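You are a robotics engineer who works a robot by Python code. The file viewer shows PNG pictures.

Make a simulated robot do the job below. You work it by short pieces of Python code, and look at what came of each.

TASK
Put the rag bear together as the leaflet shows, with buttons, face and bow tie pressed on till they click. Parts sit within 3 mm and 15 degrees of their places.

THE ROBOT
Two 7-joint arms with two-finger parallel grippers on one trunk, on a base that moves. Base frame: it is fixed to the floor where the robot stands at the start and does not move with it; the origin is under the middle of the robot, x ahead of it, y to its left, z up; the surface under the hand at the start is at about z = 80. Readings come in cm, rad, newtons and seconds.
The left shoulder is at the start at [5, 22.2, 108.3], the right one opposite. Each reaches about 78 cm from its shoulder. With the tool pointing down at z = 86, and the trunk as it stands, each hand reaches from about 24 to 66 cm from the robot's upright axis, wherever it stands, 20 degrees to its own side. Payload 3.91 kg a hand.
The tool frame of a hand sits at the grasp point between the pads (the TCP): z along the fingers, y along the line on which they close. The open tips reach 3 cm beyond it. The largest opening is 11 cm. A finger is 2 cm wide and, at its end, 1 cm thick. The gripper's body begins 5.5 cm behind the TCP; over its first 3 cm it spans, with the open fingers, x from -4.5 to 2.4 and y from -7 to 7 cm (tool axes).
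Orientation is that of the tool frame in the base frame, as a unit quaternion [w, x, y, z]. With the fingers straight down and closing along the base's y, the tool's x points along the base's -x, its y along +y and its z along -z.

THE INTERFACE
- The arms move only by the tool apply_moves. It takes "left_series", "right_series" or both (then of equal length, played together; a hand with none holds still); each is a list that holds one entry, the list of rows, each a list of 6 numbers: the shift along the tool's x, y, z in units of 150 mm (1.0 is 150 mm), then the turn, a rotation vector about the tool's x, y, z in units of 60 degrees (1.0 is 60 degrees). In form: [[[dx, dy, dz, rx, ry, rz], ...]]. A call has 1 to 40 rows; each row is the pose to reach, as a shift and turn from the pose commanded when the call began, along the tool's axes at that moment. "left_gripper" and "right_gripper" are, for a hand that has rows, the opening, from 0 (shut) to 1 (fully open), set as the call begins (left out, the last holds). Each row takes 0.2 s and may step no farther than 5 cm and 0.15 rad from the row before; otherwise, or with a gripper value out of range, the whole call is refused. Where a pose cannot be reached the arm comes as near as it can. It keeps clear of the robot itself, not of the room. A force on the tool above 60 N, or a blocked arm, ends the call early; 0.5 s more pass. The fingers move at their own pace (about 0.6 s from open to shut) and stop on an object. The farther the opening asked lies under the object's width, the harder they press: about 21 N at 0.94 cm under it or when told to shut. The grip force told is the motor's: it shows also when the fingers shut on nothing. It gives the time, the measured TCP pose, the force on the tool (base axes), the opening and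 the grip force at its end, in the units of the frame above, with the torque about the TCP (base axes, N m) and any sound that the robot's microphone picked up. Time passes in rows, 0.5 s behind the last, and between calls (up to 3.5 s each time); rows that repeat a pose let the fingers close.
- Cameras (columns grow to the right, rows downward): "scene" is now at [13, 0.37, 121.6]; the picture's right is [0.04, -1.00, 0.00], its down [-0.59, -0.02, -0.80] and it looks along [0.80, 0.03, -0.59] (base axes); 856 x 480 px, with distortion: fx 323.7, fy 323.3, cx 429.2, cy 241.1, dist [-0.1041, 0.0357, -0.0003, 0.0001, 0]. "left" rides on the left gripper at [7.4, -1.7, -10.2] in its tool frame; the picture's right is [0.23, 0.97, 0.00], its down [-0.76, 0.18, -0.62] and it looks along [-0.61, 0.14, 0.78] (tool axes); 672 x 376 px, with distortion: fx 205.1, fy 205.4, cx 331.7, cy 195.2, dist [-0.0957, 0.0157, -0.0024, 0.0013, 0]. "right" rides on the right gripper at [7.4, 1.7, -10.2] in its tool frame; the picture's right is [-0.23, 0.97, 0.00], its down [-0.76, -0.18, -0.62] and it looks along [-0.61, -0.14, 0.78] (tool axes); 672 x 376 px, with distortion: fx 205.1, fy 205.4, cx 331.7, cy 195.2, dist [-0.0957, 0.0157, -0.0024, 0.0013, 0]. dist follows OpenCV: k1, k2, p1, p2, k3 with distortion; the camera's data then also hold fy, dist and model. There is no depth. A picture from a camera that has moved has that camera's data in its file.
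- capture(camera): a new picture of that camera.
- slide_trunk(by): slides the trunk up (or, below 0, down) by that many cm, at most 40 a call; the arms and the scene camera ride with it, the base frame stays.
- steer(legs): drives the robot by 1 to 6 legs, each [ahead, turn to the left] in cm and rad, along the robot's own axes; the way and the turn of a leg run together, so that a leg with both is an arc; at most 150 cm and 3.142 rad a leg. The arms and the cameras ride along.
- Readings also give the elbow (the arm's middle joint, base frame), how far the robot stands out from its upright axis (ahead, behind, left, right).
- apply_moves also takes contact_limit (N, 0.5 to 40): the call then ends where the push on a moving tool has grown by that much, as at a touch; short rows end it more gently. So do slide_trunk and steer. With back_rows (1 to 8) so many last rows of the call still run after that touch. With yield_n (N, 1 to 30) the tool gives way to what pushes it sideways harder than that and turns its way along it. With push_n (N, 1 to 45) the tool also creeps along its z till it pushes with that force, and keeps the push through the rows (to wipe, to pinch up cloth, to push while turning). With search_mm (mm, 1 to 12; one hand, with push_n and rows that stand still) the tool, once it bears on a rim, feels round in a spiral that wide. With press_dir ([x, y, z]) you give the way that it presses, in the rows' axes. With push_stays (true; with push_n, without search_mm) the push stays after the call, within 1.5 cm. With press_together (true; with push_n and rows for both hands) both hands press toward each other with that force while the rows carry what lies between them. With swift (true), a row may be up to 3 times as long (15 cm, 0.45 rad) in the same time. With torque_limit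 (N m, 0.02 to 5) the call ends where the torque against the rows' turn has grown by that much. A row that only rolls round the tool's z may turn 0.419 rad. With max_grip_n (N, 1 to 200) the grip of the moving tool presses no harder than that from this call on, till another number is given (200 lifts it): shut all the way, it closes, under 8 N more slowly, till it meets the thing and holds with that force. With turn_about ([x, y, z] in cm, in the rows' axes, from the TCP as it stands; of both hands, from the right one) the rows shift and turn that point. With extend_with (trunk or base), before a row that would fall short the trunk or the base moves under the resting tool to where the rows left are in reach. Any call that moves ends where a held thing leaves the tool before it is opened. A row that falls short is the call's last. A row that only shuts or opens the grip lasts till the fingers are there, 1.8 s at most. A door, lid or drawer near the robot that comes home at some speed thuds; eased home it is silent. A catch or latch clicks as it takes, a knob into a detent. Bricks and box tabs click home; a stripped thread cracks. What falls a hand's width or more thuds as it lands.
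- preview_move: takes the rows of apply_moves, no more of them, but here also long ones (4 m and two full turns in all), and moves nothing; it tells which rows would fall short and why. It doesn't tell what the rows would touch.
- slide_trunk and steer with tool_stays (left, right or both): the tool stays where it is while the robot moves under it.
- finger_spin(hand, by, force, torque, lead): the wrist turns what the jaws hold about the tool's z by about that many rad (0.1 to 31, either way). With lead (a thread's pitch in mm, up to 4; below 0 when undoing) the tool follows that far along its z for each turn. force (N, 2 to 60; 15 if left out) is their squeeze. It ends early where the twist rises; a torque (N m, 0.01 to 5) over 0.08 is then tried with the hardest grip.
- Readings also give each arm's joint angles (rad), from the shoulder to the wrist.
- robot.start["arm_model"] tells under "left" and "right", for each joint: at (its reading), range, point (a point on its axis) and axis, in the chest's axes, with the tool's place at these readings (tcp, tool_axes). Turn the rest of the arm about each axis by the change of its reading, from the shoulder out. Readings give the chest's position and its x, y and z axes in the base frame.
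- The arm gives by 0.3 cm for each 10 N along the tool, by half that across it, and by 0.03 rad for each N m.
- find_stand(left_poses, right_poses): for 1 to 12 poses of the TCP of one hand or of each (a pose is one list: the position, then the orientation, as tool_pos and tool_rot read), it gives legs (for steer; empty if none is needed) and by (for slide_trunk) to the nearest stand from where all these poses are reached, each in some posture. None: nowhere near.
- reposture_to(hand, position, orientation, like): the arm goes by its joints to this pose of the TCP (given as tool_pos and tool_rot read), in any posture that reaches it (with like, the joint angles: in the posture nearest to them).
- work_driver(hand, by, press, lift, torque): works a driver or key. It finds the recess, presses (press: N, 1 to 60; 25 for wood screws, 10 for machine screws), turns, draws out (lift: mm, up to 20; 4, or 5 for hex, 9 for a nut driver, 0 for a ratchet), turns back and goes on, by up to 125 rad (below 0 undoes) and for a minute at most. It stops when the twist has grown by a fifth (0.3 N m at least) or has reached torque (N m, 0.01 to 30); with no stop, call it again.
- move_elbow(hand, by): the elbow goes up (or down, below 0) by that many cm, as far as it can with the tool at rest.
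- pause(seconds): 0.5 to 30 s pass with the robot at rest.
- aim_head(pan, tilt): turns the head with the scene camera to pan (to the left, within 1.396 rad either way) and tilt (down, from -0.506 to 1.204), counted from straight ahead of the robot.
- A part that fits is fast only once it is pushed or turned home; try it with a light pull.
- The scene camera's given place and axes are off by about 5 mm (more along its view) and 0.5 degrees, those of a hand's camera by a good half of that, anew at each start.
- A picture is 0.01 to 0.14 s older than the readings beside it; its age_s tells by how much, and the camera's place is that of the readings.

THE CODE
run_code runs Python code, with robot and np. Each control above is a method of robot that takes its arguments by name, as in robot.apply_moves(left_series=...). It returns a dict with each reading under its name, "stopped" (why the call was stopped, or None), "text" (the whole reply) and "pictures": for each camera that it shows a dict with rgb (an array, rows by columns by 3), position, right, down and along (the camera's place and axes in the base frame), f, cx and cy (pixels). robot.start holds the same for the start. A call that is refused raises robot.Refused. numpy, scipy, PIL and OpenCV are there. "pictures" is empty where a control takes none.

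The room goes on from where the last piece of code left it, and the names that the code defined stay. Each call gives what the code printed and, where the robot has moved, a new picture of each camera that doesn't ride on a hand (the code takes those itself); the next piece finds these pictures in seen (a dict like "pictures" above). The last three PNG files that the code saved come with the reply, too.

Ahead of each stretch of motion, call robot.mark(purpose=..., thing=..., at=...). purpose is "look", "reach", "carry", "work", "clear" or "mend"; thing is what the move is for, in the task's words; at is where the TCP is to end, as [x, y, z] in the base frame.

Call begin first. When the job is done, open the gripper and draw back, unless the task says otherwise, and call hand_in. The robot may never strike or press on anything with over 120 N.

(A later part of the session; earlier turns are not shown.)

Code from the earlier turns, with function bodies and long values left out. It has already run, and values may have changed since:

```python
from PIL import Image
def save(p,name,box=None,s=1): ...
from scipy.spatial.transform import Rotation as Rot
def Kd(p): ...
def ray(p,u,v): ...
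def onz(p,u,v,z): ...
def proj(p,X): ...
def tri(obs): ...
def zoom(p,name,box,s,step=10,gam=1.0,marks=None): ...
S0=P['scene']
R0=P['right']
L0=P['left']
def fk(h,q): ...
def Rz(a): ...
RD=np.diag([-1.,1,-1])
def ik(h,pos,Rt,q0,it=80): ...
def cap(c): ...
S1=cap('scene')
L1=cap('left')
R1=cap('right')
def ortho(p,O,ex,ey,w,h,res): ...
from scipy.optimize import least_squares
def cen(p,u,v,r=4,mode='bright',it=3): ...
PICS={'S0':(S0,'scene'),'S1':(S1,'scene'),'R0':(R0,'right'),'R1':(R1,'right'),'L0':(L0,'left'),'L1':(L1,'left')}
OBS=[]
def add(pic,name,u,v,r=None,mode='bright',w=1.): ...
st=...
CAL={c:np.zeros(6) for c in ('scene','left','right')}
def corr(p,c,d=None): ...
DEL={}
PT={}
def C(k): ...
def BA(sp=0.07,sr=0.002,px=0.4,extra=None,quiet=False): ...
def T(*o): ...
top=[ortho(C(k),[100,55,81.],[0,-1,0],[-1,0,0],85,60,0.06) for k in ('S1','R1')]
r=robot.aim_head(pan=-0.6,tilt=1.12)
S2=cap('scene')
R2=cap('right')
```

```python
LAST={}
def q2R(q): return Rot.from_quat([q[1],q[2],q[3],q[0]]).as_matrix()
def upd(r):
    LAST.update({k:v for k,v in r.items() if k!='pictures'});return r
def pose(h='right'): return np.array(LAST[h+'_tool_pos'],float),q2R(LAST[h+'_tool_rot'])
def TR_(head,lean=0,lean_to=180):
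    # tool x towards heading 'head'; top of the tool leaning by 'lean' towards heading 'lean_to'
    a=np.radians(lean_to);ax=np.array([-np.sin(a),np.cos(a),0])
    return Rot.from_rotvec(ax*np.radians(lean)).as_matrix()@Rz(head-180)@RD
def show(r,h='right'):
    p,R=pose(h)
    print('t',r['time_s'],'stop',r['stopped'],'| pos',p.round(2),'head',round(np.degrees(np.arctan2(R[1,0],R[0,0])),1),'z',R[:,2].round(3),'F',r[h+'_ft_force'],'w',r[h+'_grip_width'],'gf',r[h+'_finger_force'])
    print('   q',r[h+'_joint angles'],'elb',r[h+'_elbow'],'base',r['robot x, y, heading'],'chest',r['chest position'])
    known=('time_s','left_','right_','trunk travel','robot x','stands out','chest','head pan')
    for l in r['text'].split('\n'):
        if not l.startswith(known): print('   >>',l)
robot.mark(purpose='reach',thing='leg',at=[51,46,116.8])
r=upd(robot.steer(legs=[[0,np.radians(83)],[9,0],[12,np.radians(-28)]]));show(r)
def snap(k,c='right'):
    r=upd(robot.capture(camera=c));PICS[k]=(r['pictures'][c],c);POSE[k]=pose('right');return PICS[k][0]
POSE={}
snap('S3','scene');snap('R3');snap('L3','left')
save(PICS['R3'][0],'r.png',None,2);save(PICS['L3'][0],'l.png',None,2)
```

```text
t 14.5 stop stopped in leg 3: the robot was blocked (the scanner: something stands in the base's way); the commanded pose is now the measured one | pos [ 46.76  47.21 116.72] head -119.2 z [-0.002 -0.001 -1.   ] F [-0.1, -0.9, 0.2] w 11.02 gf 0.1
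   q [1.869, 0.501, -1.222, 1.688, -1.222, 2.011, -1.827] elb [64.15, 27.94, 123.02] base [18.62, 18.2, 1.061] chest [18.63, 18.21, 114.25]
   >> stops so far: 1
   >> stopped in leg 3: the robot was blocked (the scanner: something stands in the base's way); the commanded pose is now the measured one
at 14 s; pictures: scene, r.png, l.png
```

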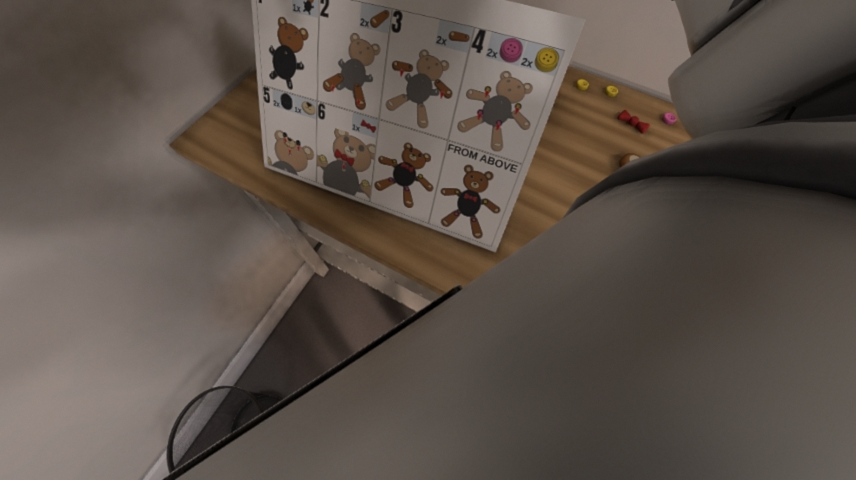

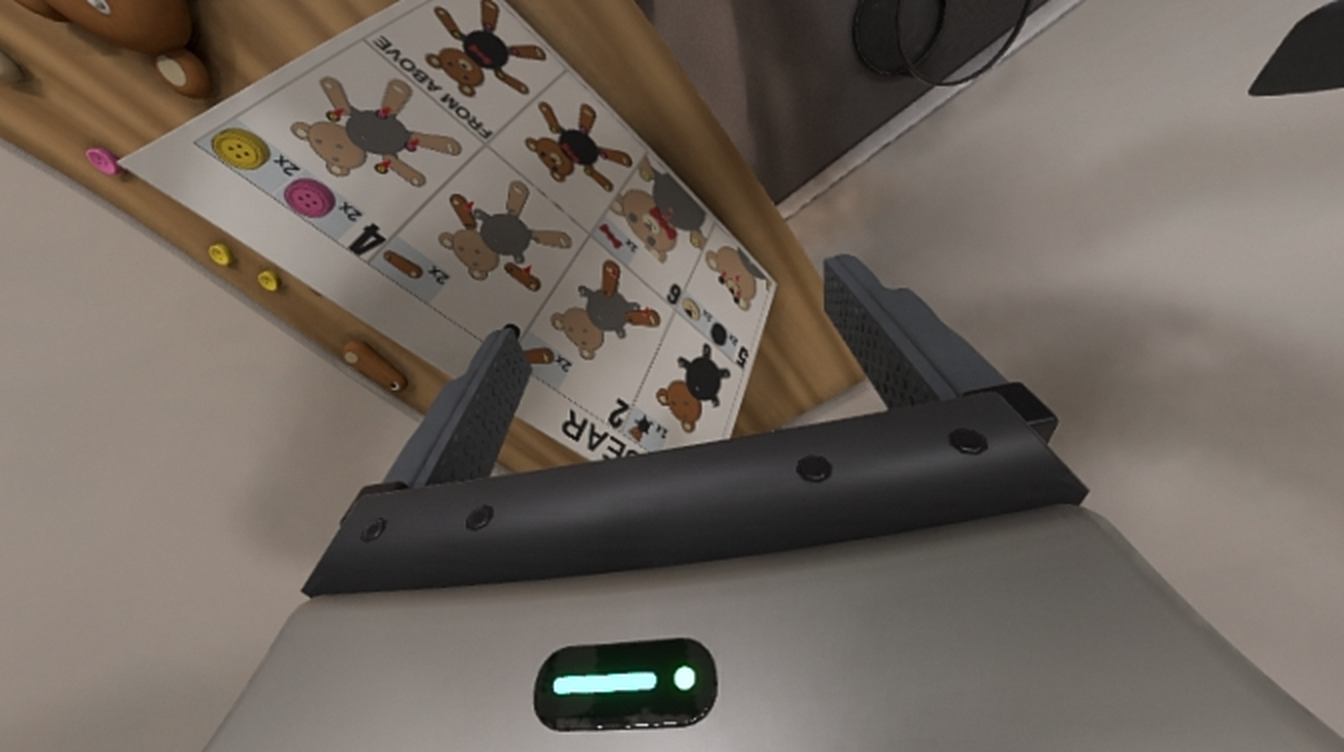

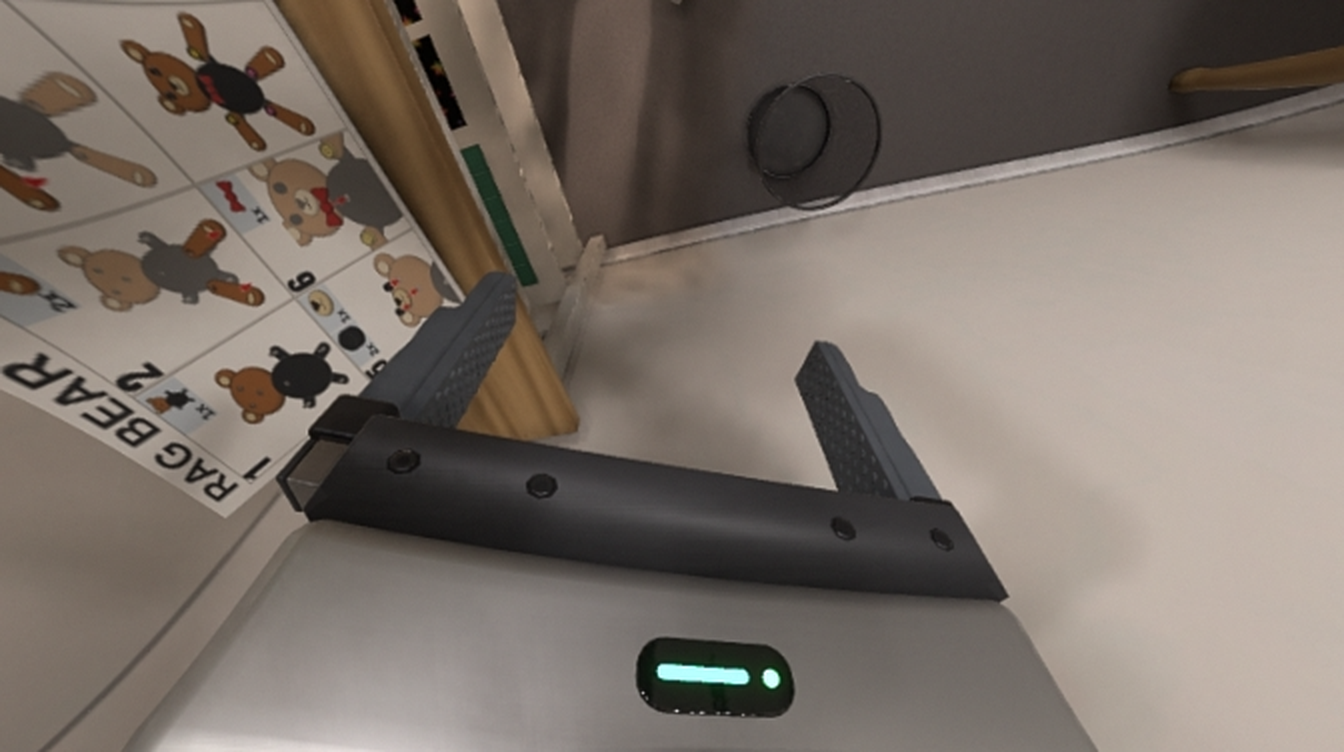

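```python
from scipy.interpolate import PchipInterpolator, CubicSpline
def Rof(head,lv):
    # lv: lean vector in degrees (direction = where the tool's top leans to)
    return Rot.from_rotvec(np.radians([-lv[1],lv[0],0])).as_matrix()@Rz(head-180)@RD
def parof(R):
    up=-R[:,2];ang=np.degrees(np.arctan2(np.hypot(up[0],up[1]),up[2]));n=np.hypot(up[0],up[1])
    lv=ang*up[:2]/n if n>1e-9 else np.zeros(2)
    R0=Rot.from_rotvec(np.radians([-lv[1],lv[0],0])).as_matrix().T@R
    return np.degrees(np.arctan2(R0[1,0],R0[0,0])),lv
def lean(a,to): return a*np.array([np.cos(np.radians(to)),np.sin(np.radians(to))])
def W(p,head,lv=(0,0)): return np.r_[p,head,lv].astype(float)
def here(href=0):
    p,R=pose();h,lv=parof(R);h=href+(h-href+180)%360-180
    return W(p,h,lv)
def mkrows(wps,h0=None,v=3.6,wv=0.135,nmin=2,hold=0):
    s0=here(wps[0][3] if h0 is None else h0);A=np.array([s0]+list(wps))
    def cost(a,b): return max(np.linalg.norm(a[:3]-b[:3])/v,np.radians(np.linalg.norm(a[3:]-b[3:]))/wv,1e-6)
    t=np.r_[0,np.cumsum([cost(a,b) for a,b in zip(A[:-1],A[1:])])]
    f=PchipInterpolator(t,A) if len(A)>2 else (lambda x:A[0]+np.outer(np.array(x)/t[-1],A[1]-A[0]))
    D=f(np.linspace(0,t[-1],600));s=np.r_[0,np.cumsum([cost(a,b) for a,b in zip(D[:-1],D[1:])])]
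    L=s[-1];n=max(nmin,int(np.ceil(L+(1.6 if L>2 else 0.5))))
    sp=np.ones(n)
    if n>=5: sp[0]=.5;sp[-1]=.3;sp[-2]=.7
    elif n>=2: sp[-1]=.5
    ss=np.cumsum(sp)/sp.sum()*L
    Q=np.array([np.interp(ss,s,D[:,i]) for i in range(6)]).T
    p0,R0=pose();rows=[];prev=np.zeros(3)
    for q in Q:
        rv=Rot.from_matrix(R0.T@Rof(q[3],q[4:])).as_rotvec();a=np.linalg.norm(rv)
        if a>1e-6:
            alt=rv*(a-2*np.pi)/a
            if np.linalg.norm(alt-prev)<np.linalg.norm(rv-prev): rv=alt
        prev=rv
        rows.append(np.r_[R0.T@(q[:3]-p0)/15,rv/np.radians(60)].round(5).tolist())
    rows+= [rows[-1]]*hold
    return rows,Q
def prev(wps,**k):
    rows,Q=mkrows(wps,**k);r=robot.preview_move(right_series=[rows]);print(len(rows),'rows:',r['text'] if isinstance(r,dict) else r)
def go(wps,grip=None,h0=None,v=3.6,wv=0.135,nmin=2,hold=0,**kw):
    rows,Q=mkrows(wps,h0,v,wv,nmin,hold)
    if grip is not None: kw['right_gripper']=grip/11.
    r=upd(robot.apply_moves(right_series=[rows],**kw));show(r);return r
wp=[W([60,36,116.5],170),W([73,28,113],80),W([80.5,28,96],-7)]
prev(wp,h0=241)
```

```text
34 rows: every row is in reach
at 14 s; pictures: scene
```

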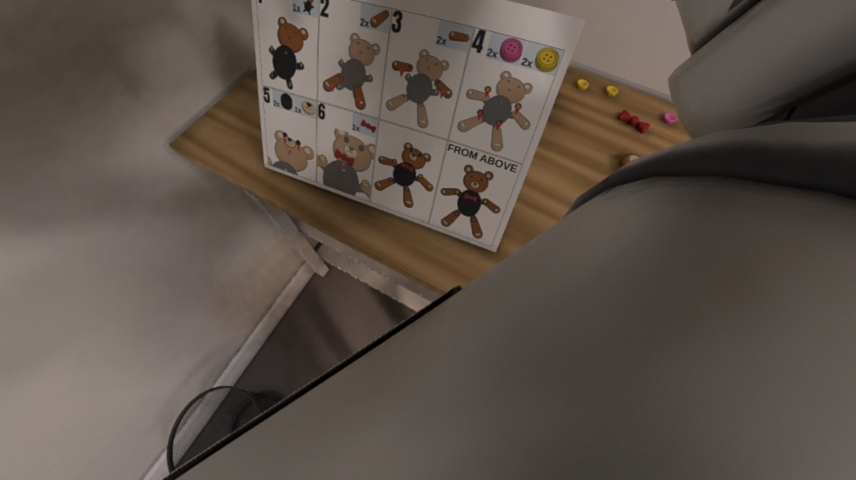

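```python
robot.mark(purpose='reach',thing='leg',at=[83.8,27.9,82.7])
go(wp,h0=241,grip=5.8)
p=snap('R4');zoom(p,'r.png',(0,0,672,376),2.3,step=50,gam=0.8)
```

```text
t 21.5 stop None | pos [80.46 28.15 96.05] head -7.0 z [-0.    -0.002 -1.   ] F [-0.7, -0.3, -0.7] w 5.82 gf 0.1
   q [2.051, 1.456, -2.084, 1.625, -1.52, 1.534, 1.339] elb [68.45, 1.77, 116.02] base [18.62, 18.2, 1.061] chest [18.69, 18.33, 114.46]
   >> right joints allow a turn about the tool's z of: [1.571, -4.189]
   >> stops so far: 1
at 22 s; pictures: scene, r.png
```

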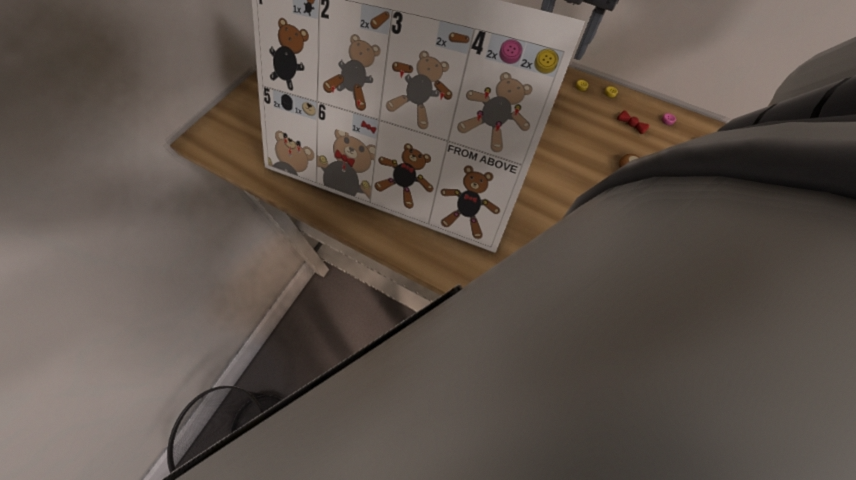

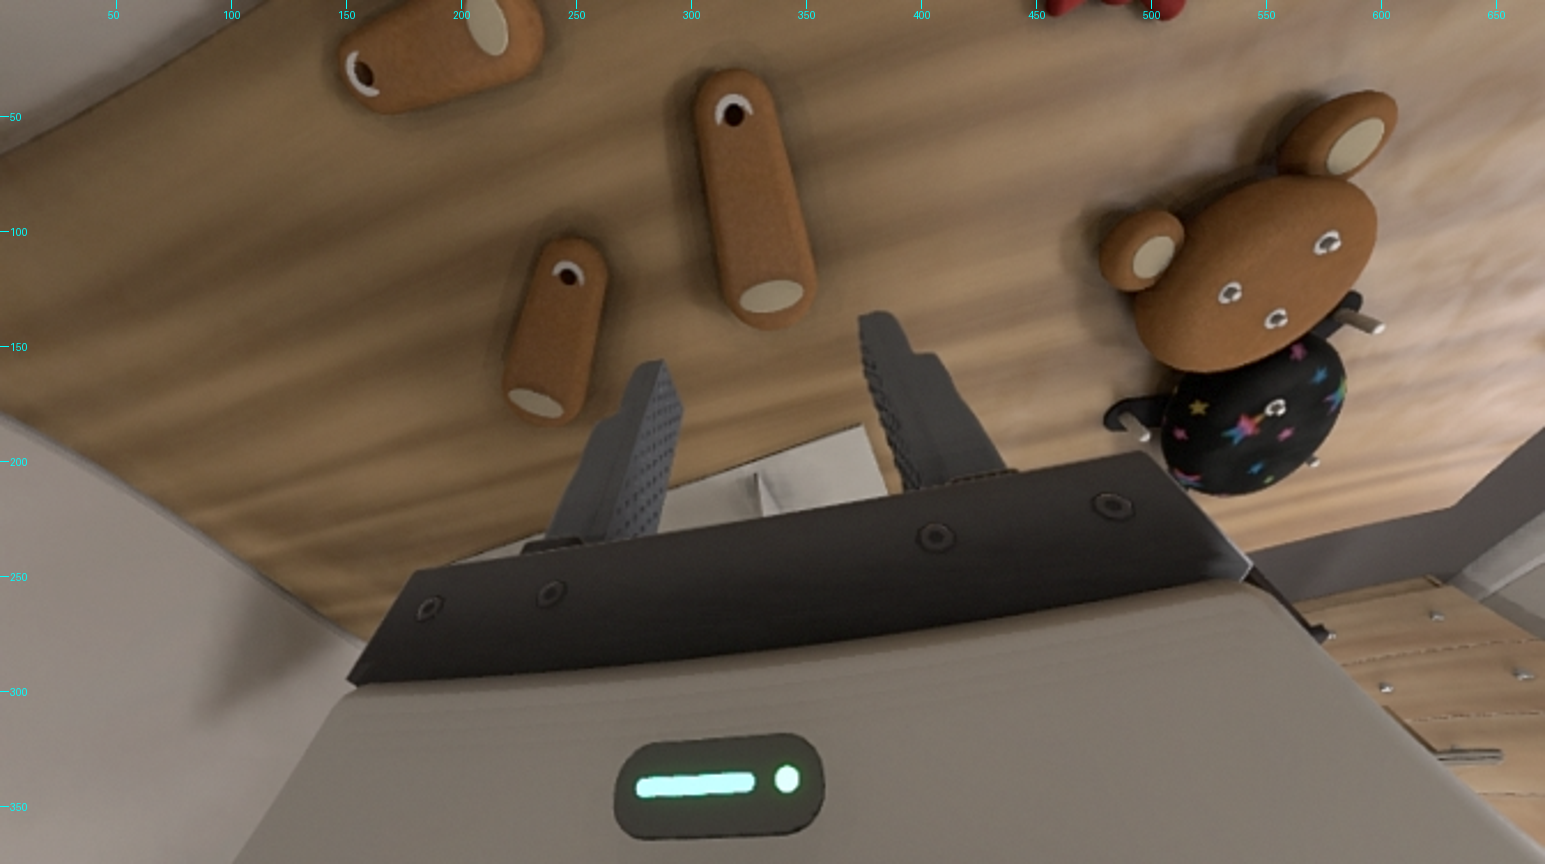

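```python
SZ=dict(sb=.65,sp=.6,sg=.55,sG=.75,sP=.7,st=.6,eye1=1.2,pink1=1.9,studB=.75,studN=.7,studEL=.7,studER=.7,eye2=1.2)
MODE=dict(eye1='dark',eye2='dark',pink1='pink',studB='blue',studN='blue',studEL='blue',studER='blue')
def auto(k,names,w=1,off=(0,0)):
    q=C(k);out=[]
    for n in names:
        u,v=proj(q,PT[n])[0]+off;d=(PT[n]-q['position'])@q['along'];r=max(2.5,SZ[n]*q['f']/d)
        u2,v2=cen(PICS[k][0],u,v,r,MODE.get(n,'bright'),it=5);add(k,n,u2,v2,w=w*(.6 if n.startswith('stud') else 1));out.append((u2,v2))
        print(n,round(u2-u,1),round(v2-v,1),end='; ')
    print();return out
OBS[:]=[o for o in OBS if not(o[0]=='S0' and o[1]=='st')]
auto('S2',['sb','sp','sg','sG','sP','eye1','pink1','eye2','studB','studN','studEL','studER'])
m=auto('R4',['sb','sp','st','studB','studN','studEL','studER'])
zoom(PICS['R4'][0],'r.png',(470,80,620,220),8,marks=m)
zoom(PICS['R4'][0],'a.png',(135,0,385,195),6)
zoom(S2,'l.png',(0,50,350,270),4.4)
```

```text
sb -1.8 -0.4; sp -1.7 -0.3; sg -1.9 -0.2; sG -1.8 -0.3; sP -2.0 -0.3; eye1 -1.4 -0.2; pink1 -1.6 -0.2; eye2 -1.3 0.1; studB -1.9 -0.4; studN -1.6 -0.3; studEL -1.6 -0.5; studER -1.5 -0.6; 
sb 3.9 0.5; sp 4.1 0.4; st 2.6 -2.5; studB 4.8 0.3; studN 5.0 0.6; studEL 5.5 0.2; studER 6.6 -0.5;
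at 22 s; pictures: r.png, a.png, l.png
```

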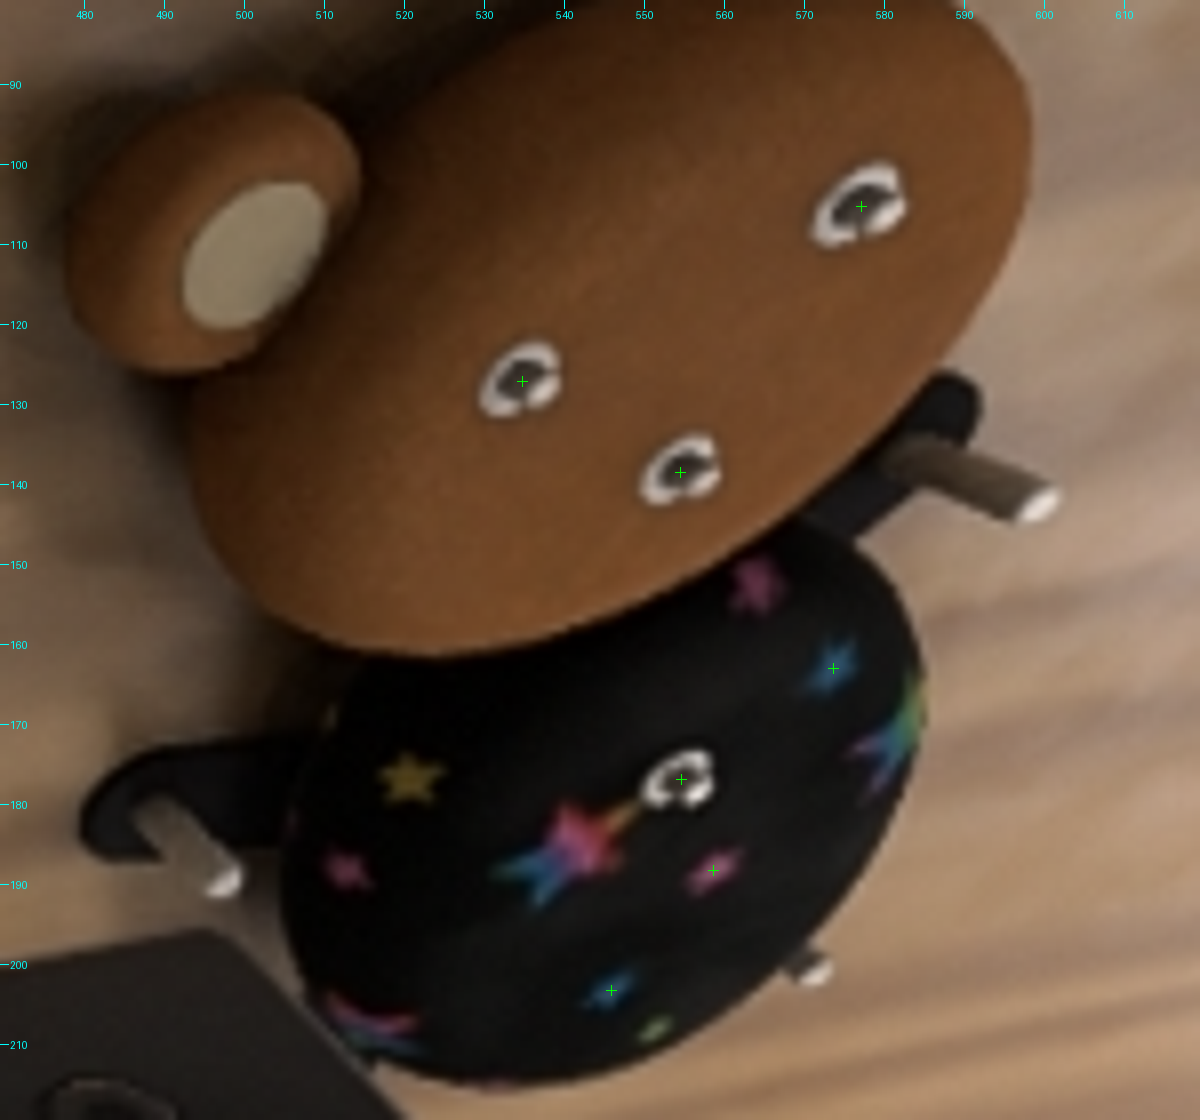

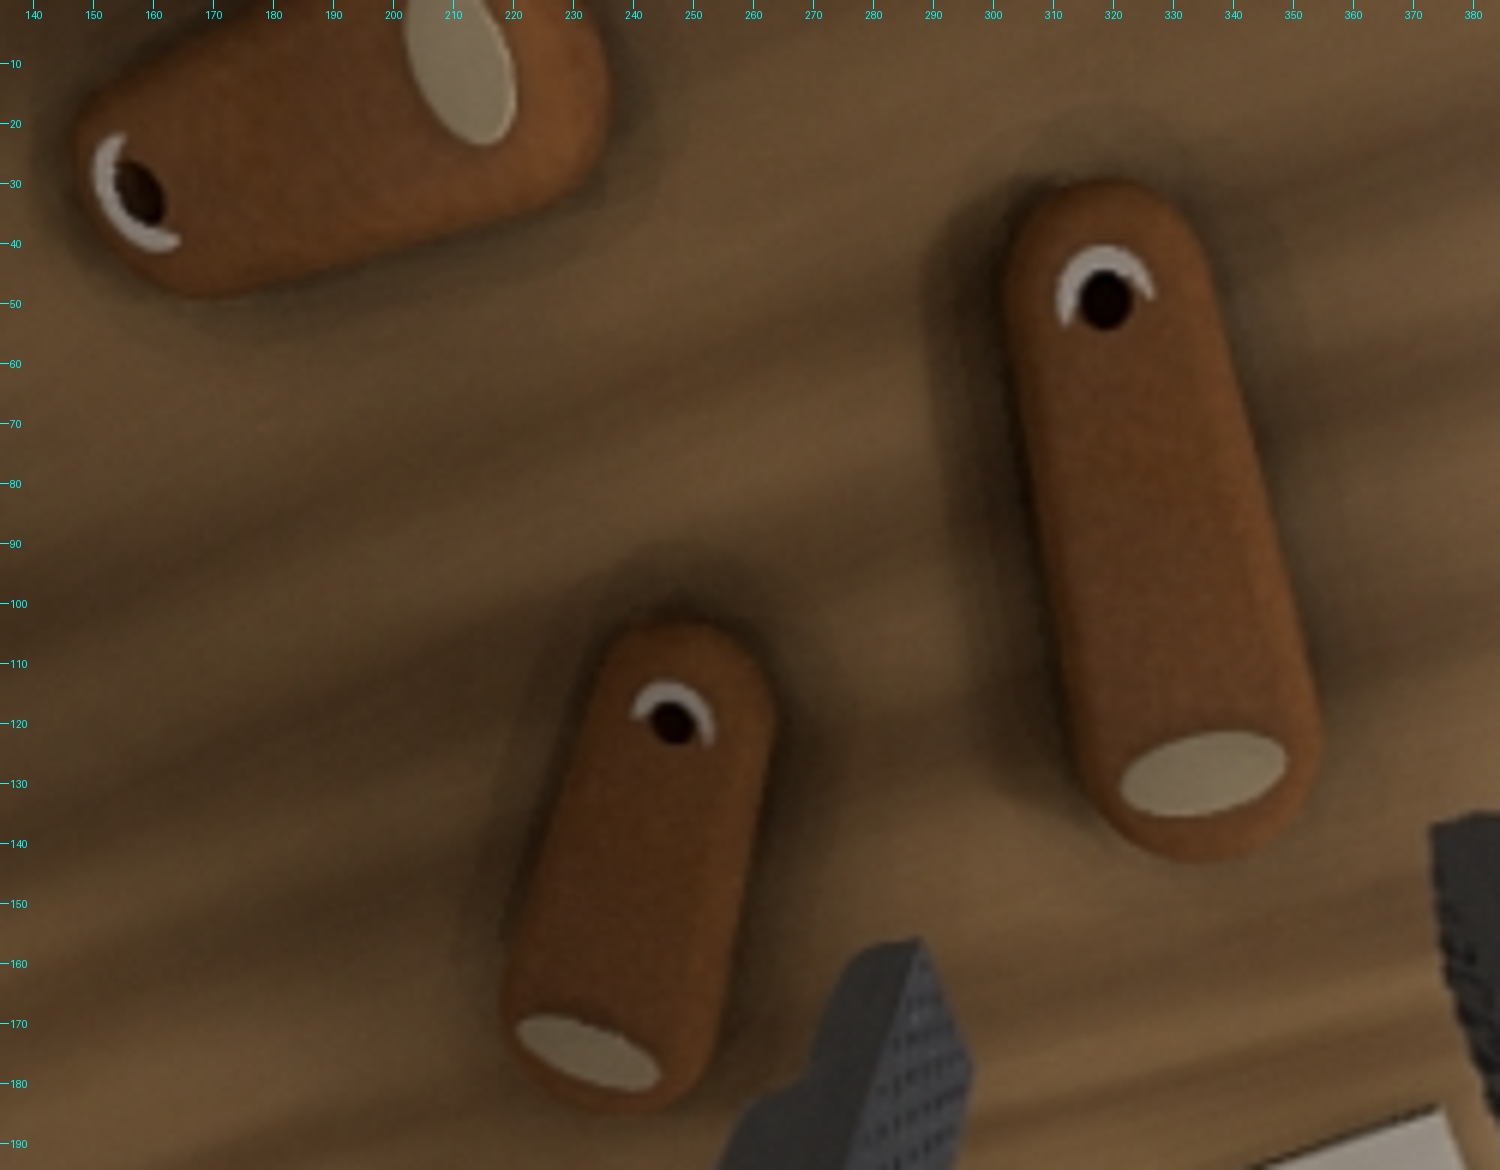

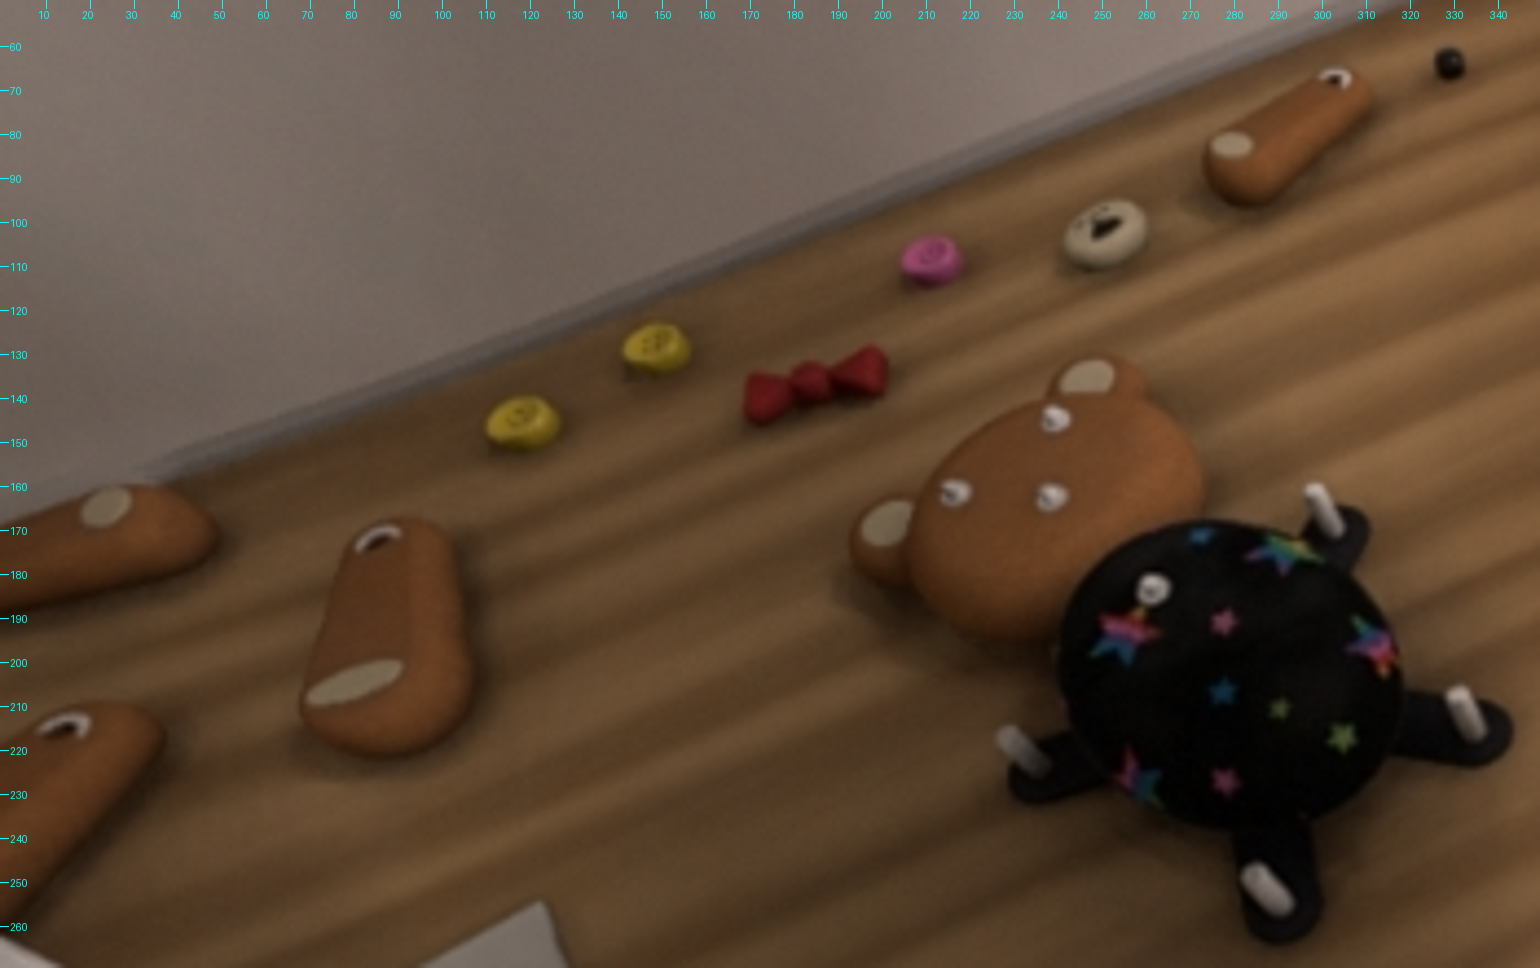

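```python
OBS[:]=[o for o in OBS if not(o[0] in('S0','S1') and o[1]=='st')]
for k,u,v in [('R4',318.6,49.5),('S2',85.7,172.4),('S1',320.4,226.6),('S0',338.2,195.2)]: add(k,'legAh',u,v,w=1 if k=='R4' else .6)
for k,u,v in [('R4',335,128.3),('S2',80,204.6),('S0',324.2,208.5),('R1',518,166.7),('L1',344.5,226)]: add(k,'legAp',u,v,w=.8)
for k,u,v in [('R4',246.4,119.8),('S2',14.2,215.2),('S1',269.4,234.7),('R1',547.3,173.2)]: add(k,'legBh',u,v,w=1 if k=='R4' else .6)
for k,u,v in [('R4',232.6,174.8),('R0',556,198.3),('R1',584.7,150)]: add(k,'legBp',u,v,w=.8)
for k,u,v in [('R4',157.6,31.6),('S1',274,209.5),('R1',543.8,203)]: add(k,'armLh',u,v,w=.6)
for k,u,v in [('R4',211.2,7.5),('S2',23.7,164.6),('S0',316.5,182)]: add(k,'armLp',u,v,w=.5)
for k,u,v in [('S2',302.6,67.4),('S1',513.4,224.6),('S0',504.8,193.8)]: add(k,'armRh',u,v,w=.6)
for k,u,v in [('S2',279.3,82.4),('S1',489.2,227.9),('S0',483.5,195.7)]: add(k,'armRp',u,v,w=.6)
for k,u,v in [('R4',497.4,189.6),('S2',228.6,216.8),('S1',389,311.8),('R1',437.5,110),('L0',260.3,204.6),('S0',399.8,253.8)]: add(k,'shL',u,v,w=.6)
for k,u,v in [('R4',599,142.4),('S2',298.4,161),('S1',473.6,297.8),('R1',367.8,143),('R0',375,198.1),('S0',468.8,244.6)]: add(k,'shR',u,v,w=.6)
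for k,u,v in [('S2',284.6,248.4),('S0',424.6,292.4),('S1',418.6,371),('R1',407.5,54.2),('R0',409.3,138.5),('L1',232,80.7)]: add(k,'hipL',u,v,w=.6)
for k,u,v in [('R4',571.3,201),('S2',331,207.2),('S0',475.3,284.5),('S1',482.2,358.4),('R1',356.4,82.4),('R0',367.6,157.4),('L1',179.8,86.2),('L0',192.3,162.9)]: add(k,'hipR',u,v,w=.6)
add('R4','leafFR',375,184.3,w=.4);add('S2','leafFR',122.7,254.2,w=.4);add('S2','corner',500,228,w=.3)
BA(sp=0.1,sr=0.003)
for n in PT: print(n,PT[n].round(2))
print({k:v.round(3) for k,v in DEL.items()})
```

```text
L0 6 rms 0.15 []
L1 12 rms 0.27 [('leafFR', [-1.1, -0.4])]
R0 15 rms 0.18 []
R1 20 rms 0.15 []
R4 17 rms 0.17 []
S0 23 rms 0.18 []
S1 22 rms 0.2 []
S2 24 rms 0.21 []
scene [ 0.067 -0.115 -0.14   0.001  0.002  0.003]
left [-0.155 -0.069 -0.038  0.001 -0.003 -0.001]
right [-0.043  0.135  0.353 -0.001  0.001  0.004]
corner [ 37.43 -26.46  79.34]
eye1 [ 56.71 -22.5   79.98]
eye2 [ 89.32 -22.32  79.79]
leafFR [67.47 25.68 79.88]
pink1 [ 66.83 -23.24  80.22]
sG [53.97 -2.12 83.25]
sP [54.56  1.87 83.46]
sb [57.38  0.53 84.05]
sg [55.65 -0.86 84.05]
sp [60.1  -0.61 84.05]
st [64.33 -1.38 83.94]
studB [62.87  0.94 84.13]
studEL [71.95  5.68 83.91]
studER [73.15  1.25 83.93]
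studN [69.44  2.66 83.93]
armLh [94.64 41.59 81.22]
armLp [93.68 34.93 82.14]
armRh [ 89.82 -16.77  81.16]
armRp [ 86.9  -10.74  82.06]
hipL [51.47  2.61 82.49]
hipR [53.83 -6.12 82.38]
legAh [86.88 27.09 81.49]
legAp [78.86 28.26 82.26]
legBh [83.42 37.83 81.46]
legBp [77.79 43.72 82.24]
shL [61.72  7.9  82.41]
shR [65.29 -5.71 82.4 ]
{'L0': array([ 0.001, -0.003,  0.015, -0.001, -0.001, -0.001]), 'L1': array([-0.009, -0.045, -0.026, -0.001,  0.   ,  0.001]), 'R0': array([ 0.06 ,  0.004,  0.013,  0.001, -0.002, -0.001]), 'R1': array([-0.031,  0.013,  0.046,  0.002,  0.   , -0.001]), 'S0': array([-0.002,  0.015, -0.006,  0.   ,  0.   , -0.   ]), 'S1': array([-0.004, -0.   ,  0.009,  0.   , -0.   ,  0.   ]), 'R4': array([-0.011,  0.042, -0.056,  0.001, -0.001,  0.   ]), 'S2': array([-0.002, -0.026,  0.004, -0.   ,  0.   , -0.001])}
at 22 s; pictures: none, as the robot has not moved
```

```python
def toolcam(k):
    # camera of picture k in the tool frame
    p,R=POSE[k];q=corr(PICS[k][0],CAL['right']);q=dict(q)
    q['position']=R.T@(q['position']-p)
    for a in('right','down','along'): q[a]=R.T@q[a]
    return q
for k in('R3','R4'):
    q=toolcam(k);p,R=POSE[k];print(q['position'],R.T@(PICS[k][0]['position']-p),q['along'])
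q=toolcam('R4');w=5.82/2
m=proj(q,[[1,-w,3],[-1,-w,3],[1,-w-1,3],[1,w,3],[-1,w,3],[1,w+1,3],[1,-w,0],[1,w,0],[2.4,5.5,-5.5],[2.4,-5.5,-5.5]]);print(m.round(1))
zoom(PICS['R4'][0],'r.png',(230,120,440,250),7,gam=0.6,marks=m)
for u,v in [(497,196),(181,248),(543,246),(151,295)]:
    r=ray(q,u,v);t=(2.4-q['position'][0])/r[0];print((q['position']+t*r).round(2))
im=ortho(C('R4'),[100,50,80.6],[0,-1,0],[-1,0,0],30,28,0.03)
im=(255*(im/255.)**.7).astype(np.uint8)
Image.fromarray(im).save('a.png')
for u,v in [(0,67),(60,35),(112,0)]: print(onz(C('R4'),u,v,79.4).round(2))
```

```text
[ 7.15786712  1.59374218 -9.87336907] [  7.46561715   1.70928422 -10.06541643] [-0.60921468 -0.13995892  0.78055684]
[ 7.08967865  1.63682602 -9.83313782] [  7.39723614   1.75215853 -10.02561908] [-0.60883838 -0.13831991  0.78114239]
[[287.6 158.9]
 [296.9 181.6]
 [274.5 161.9]
 [370.  140.7]
 [373.3 166.1]
 [385.  137.6]
 [279.3 183.6]
 [378.5 163.3]
 [494.7 199.9]
 [175.7 252.2]]
[ 2.4   5.65 -5.36]
[ 2.4  -5.36 -5.32]
[ 2.4   5.64 -7.24]
[ 2.4  -5.39 -7.19]
[99.65 63.55 79.4 ]
[99.2 53.4 79.4]
[98.96 45.12 79.4 ]
at 22 s; pictures: r.png, a.png
```

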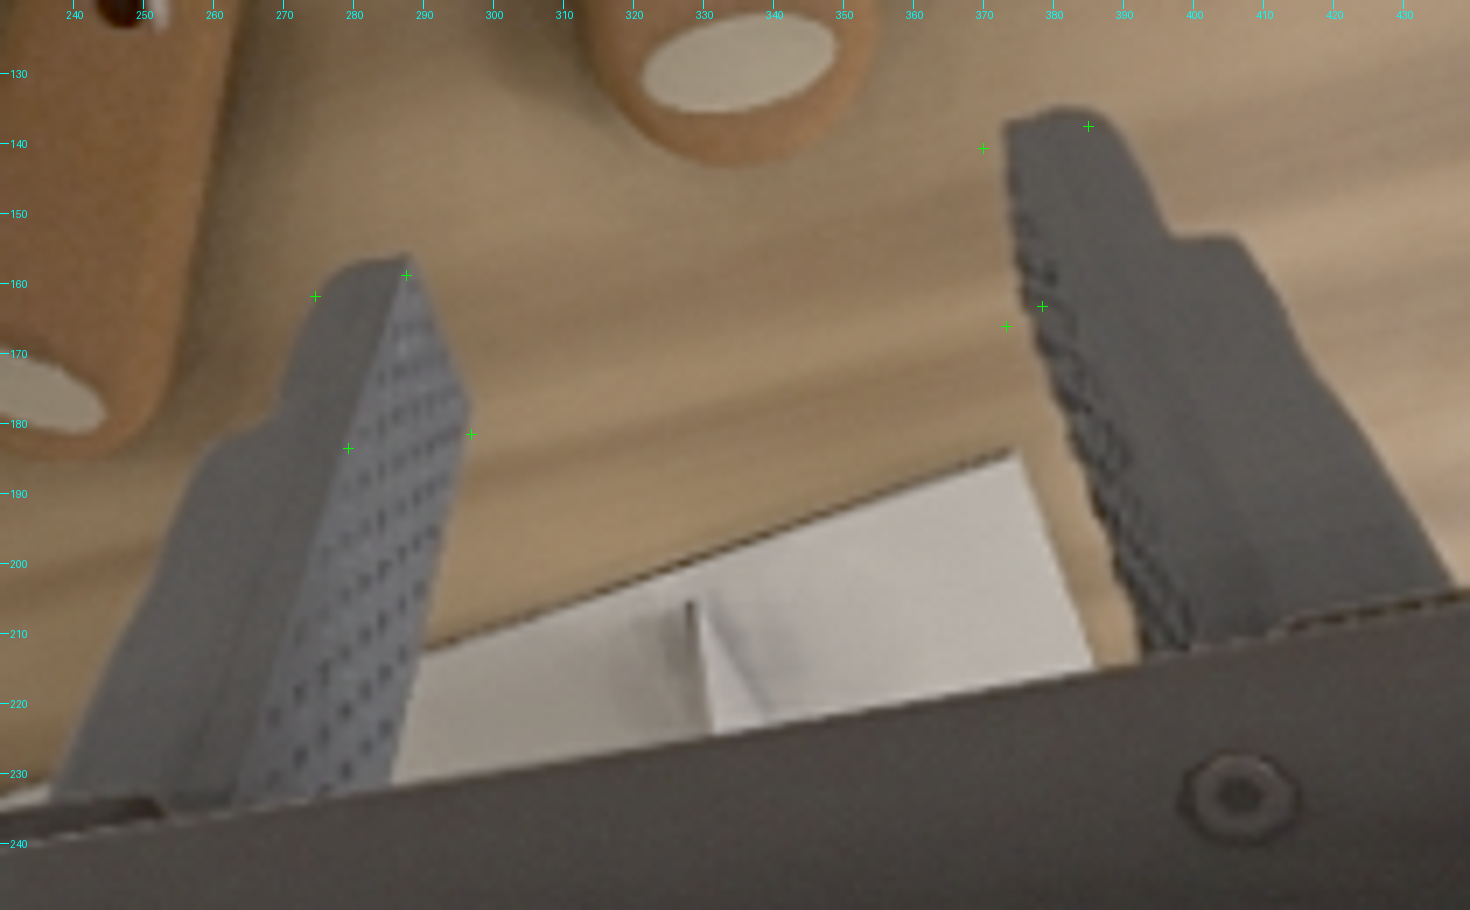

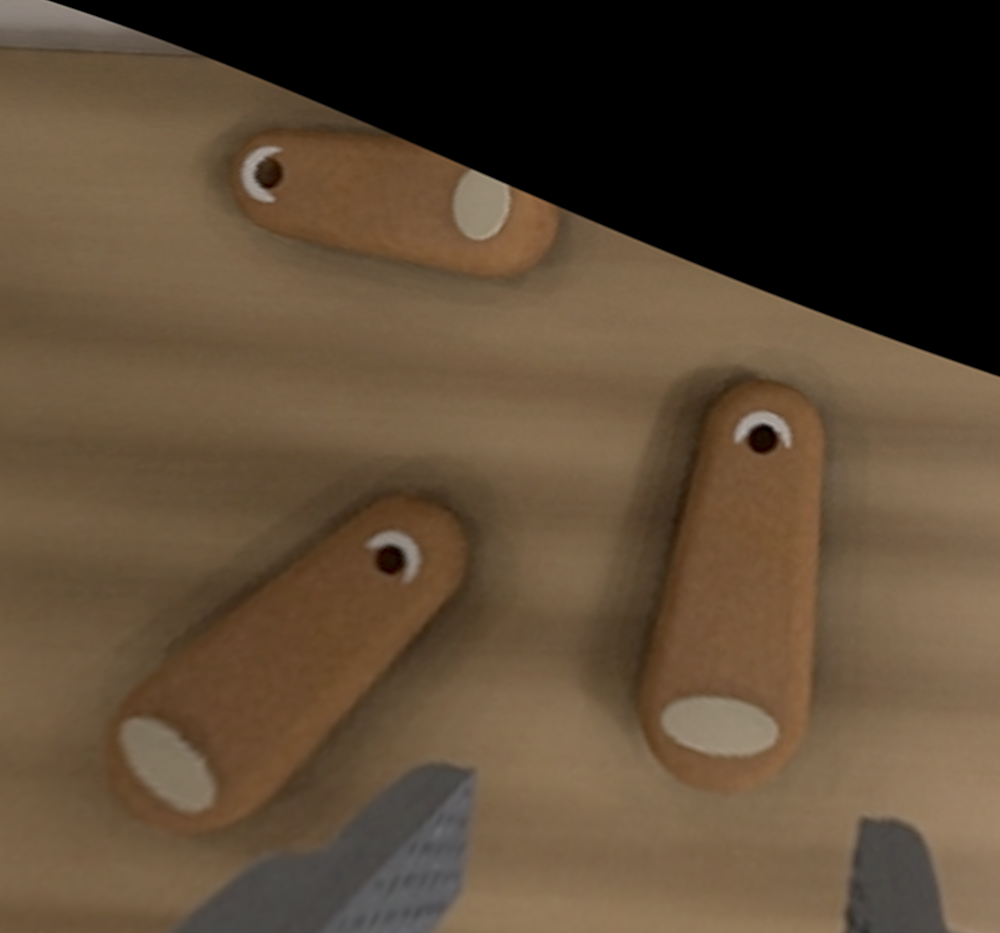

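```python
rel=[]
for k in POSE:
    if PICS[k][1]=='right':
        p,R=POSE[k];q=PICS[k][0];rel.append(np.r_[R.T@(q['position']-p),R.T@q['right'],R.T@q['down'],R.T@q['along']])
print(np.round(rel,3))
Rr=q2R(robot.start['right_tool_rot'])
NOM=dict(R0);NOM['position']=np.array([7.4,1.7,-10.16])
for a in('right','down','along'): NOM[a]=Rr.T@R0[a]
print({a:NOM[a].round(4) for a in('right','down','along')})
zoom(R3:=PICS['R3'][0],'r.png',(230,110,450,220),7,gam=0.6)
```

```text
[[ 7.4660e+00  1.7090e+00 -1.0065e+01 -2.2600e-01  9.7400e-01  0.0000e+00
  -7.6100e-01 -1.7600e-01 -6.2400e-01 -6.0800e-01 -1.4100e-01  7.8100e-01]
 [ 7.3970e+00  1.7520e+00 -1.0026e+01 -2.2700e-01  9.7400e-01 -3.0000e-03
  -7.6100e-01 -1.7900e-01 -6.2300e-01 -6.0800e-01 -1.3900e-01  7.8200e-01]]
{'right': array([-2.285e-01,  9.736e-01,  2.000e-04]), 'down': array([-0.7622, -0.1788, -0.6222]), 'along': array([-0.6057, -0.1423,  0.7828])}
at 22 s; pictures: r.png
```

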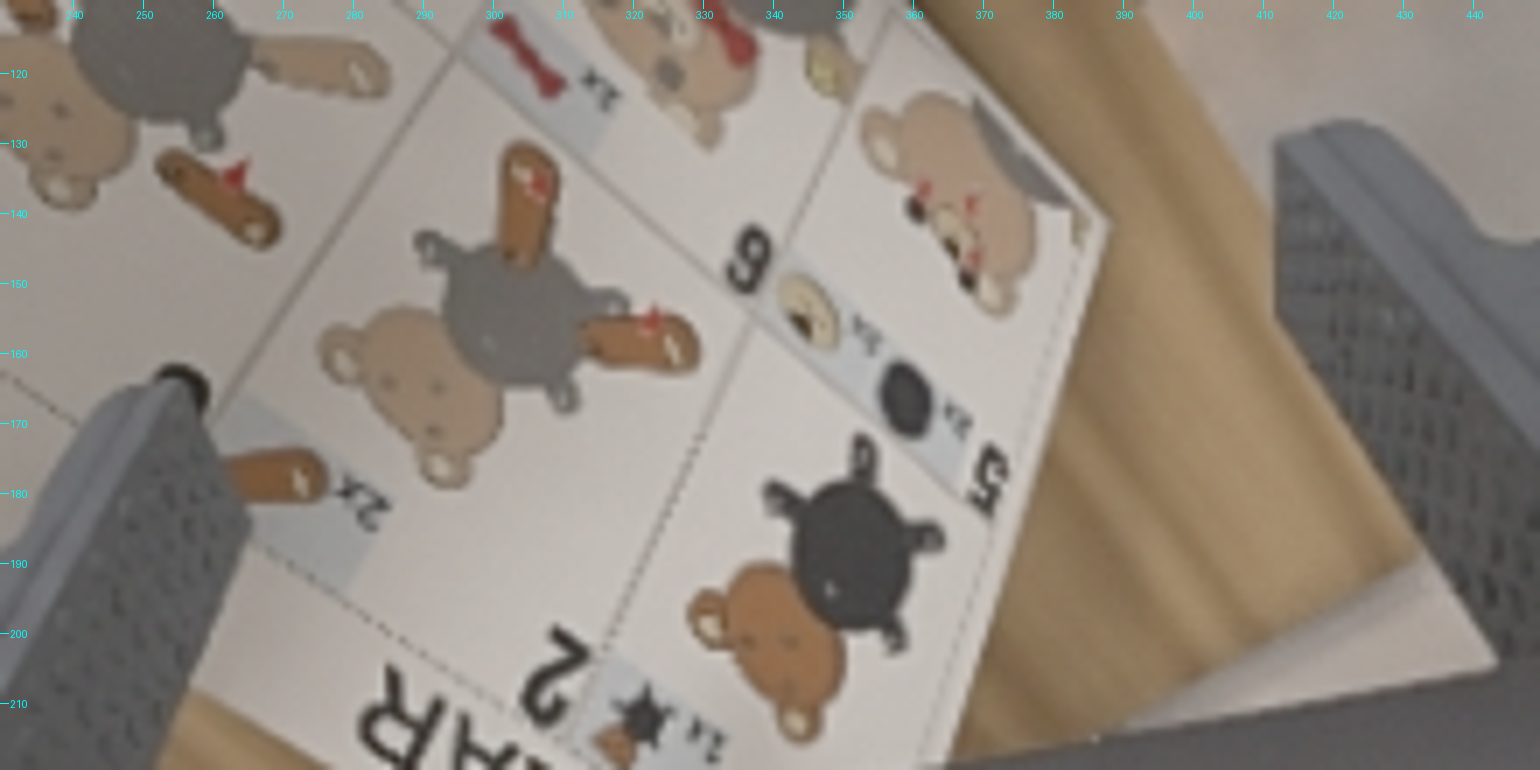

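```python
FO=[(11.02,1,-1,256.2,163.8),(11.02,-1,-1,265.4,184.6),(11.02,1,1,411.4,130.0),(11.02,-1,1,411.6,155.0),
    (5.82,1,-1,288.0,155.7),(5.82,-1,-1,296.8,177.2),(5.82,1,1,372.9,136.9)]
def fres(x):
    q=corr(NOM,x[:6]);X=[[sx*x[7],sy*(w/2+x[8]),x[6]] for w,sx,sy,u,v in FO]
    return (proj(q,X)-np.array([f[3:] for f in FO])).ravel()
s=least_squares(lambda x:np.r_[fres(x)/.4,x[:6]/np.r_[.18,.18,.35,[.004]*3],(x[6]-3)/.05,(x[7]-1)/.05,x[8]/.05],np.r_[np.zeros(6),3,1,0])
print(s.x.round(3),fres(s.x).round(1),corr(NOM,s.x[:6])['position'])
def fing(c,d,X): return fres(np.r_[c['right'],3.0,s.x[7],s.x[8]])/.6
BA(sp=0.1,sr=0.003,extra=fing)
print(fres(np.r_[CAL['right'],3,s.x[7],s.x[8]]).round(1),corr(NOM,CAL['right'])['position'])
for n in PT: print(n,PT[n].round(2))
```

```text
[-1.50e-02  3.26e-01  3.76e-01 -2.00e-03  1.00e-03  0.00e+00  3.01e+00
  9.53e-01  9.00e-02] [-0.8 -0.3  0.6 -0.5  0.1 -0.4 -0.  -0.1  0.3  0.2  0.2  0.5 -0.3  0.7] [  6.92725298   1.57388988 -10.06888675]
L0 6 rms 0.15 []
L1 12 rms 0.27 [('leafFR', [-1.0, -0.5])]
R0 15 rms 0.18 []
R1 20 rms 0.15 []
R4 17 rms 0.17 []
S0 23 rms 0.18 []
S1 22 rms 0.2 []
S2 24 rms 0.21 []
scene [ 0.09  -0.184 -0.143  0.001  0.     0.001]
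left [-0.16  -0.034 -0.064  0.    -0.003 -0.003]
right [-0.053  0.352  0.369 -0.     0.003  0.002]
[-0.9 -0.1  0.6 -0.4  0.  -0.5 -0.1 -0.2  0.3  0.3  0.2  0.6 -0.3  0.6] [  6.92043286   1.53298078 -10.09002988]
corner [ 37.55 -26.48  79.44]
eye1 [ 56.8  -22.45  80.12]
eye2 [ 89.33 -22.19  79.99]
leafFR [67.42 25.68 80.03]
pink1 [ 66.89 -23.17  80.38]
sG [54.03 -2.1  83.36]
sP [54.61  1.89 83.57]
sb [57.42  0.55 84.17]
sg [55.71 -0.84 84.16]
sp [60.14 -0.58 84.17]
st [64.36 -1.34 84.07]
studB [62.9   0.97 84.26]
studEL [71.94  5.73 84.06]
studER [73.15  1.3  84.08]
studN [69.45  2.71 84.07]
armLh [94.48 41.63 81.38]
armLp [93.54 34.97 82.32]
armRh [ 89.81 -16.64  81.36]
armRp [ 86.89 -10.63  82.24]
hipL [51.52  2.62 82.61]
hipR [53.9 -6.1 82.5]
legAh [86.77 27.13 81.66]
legAp [78.77 28.27 82.43]
legBh [83.29 37.83 81.63]
legBp [77.66 43.7  82.39]
shL [61.74  7.92 82.55]
shR [65.33 -5.66 82.53]
at 22 s; pictures: none, as the robot has not moved
```

```python
def hd(a,b): d=a-b;return np.degrees(np.arctan2(d[1],d[0]))
def dv(h): return np.array([np.cos(np.radians(h)),np.sin(np.radians(h)),0])
h=hd(PT['legAh'],PT['legAp']);g=PT['legAh']-3.3*dv(h);g[2]=83.0;print(h,g)
go([W(g+[-.2,0,5],h),W(g,h)],v=3.0)
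p=snap('R5');zoom(p,'r.png',(0,0,672,376),2.3,step=50,gam=0.7,marks=proj(C('R5'),[PT['legAh'],PT['legBh'],PT['legBp']]))
```

```text
-8.116675561085609 [83.50659315 27.59392741 83.        ]
t 23.2 stop None | pos [83.57 27.54 83.  ] head -7.9 z [ 0.006 -0.    -1.   ] F [0.6, -0.4, 1.6] w 5.82 gf 0.1
   q [1.728, 1.34, -2.18, 1.405, -1.456, 1.124, 1.23] elb [69.62, 5.29, 114.03] base [18.62, 18.2, 1.061] chest [18.64, 18.27, 113.98]
   >> right joints allow a turn about the tool's z of: [1.745, -4.189]
   >> stops so far: 1
at 23 s; pictures: scene, r.png
```

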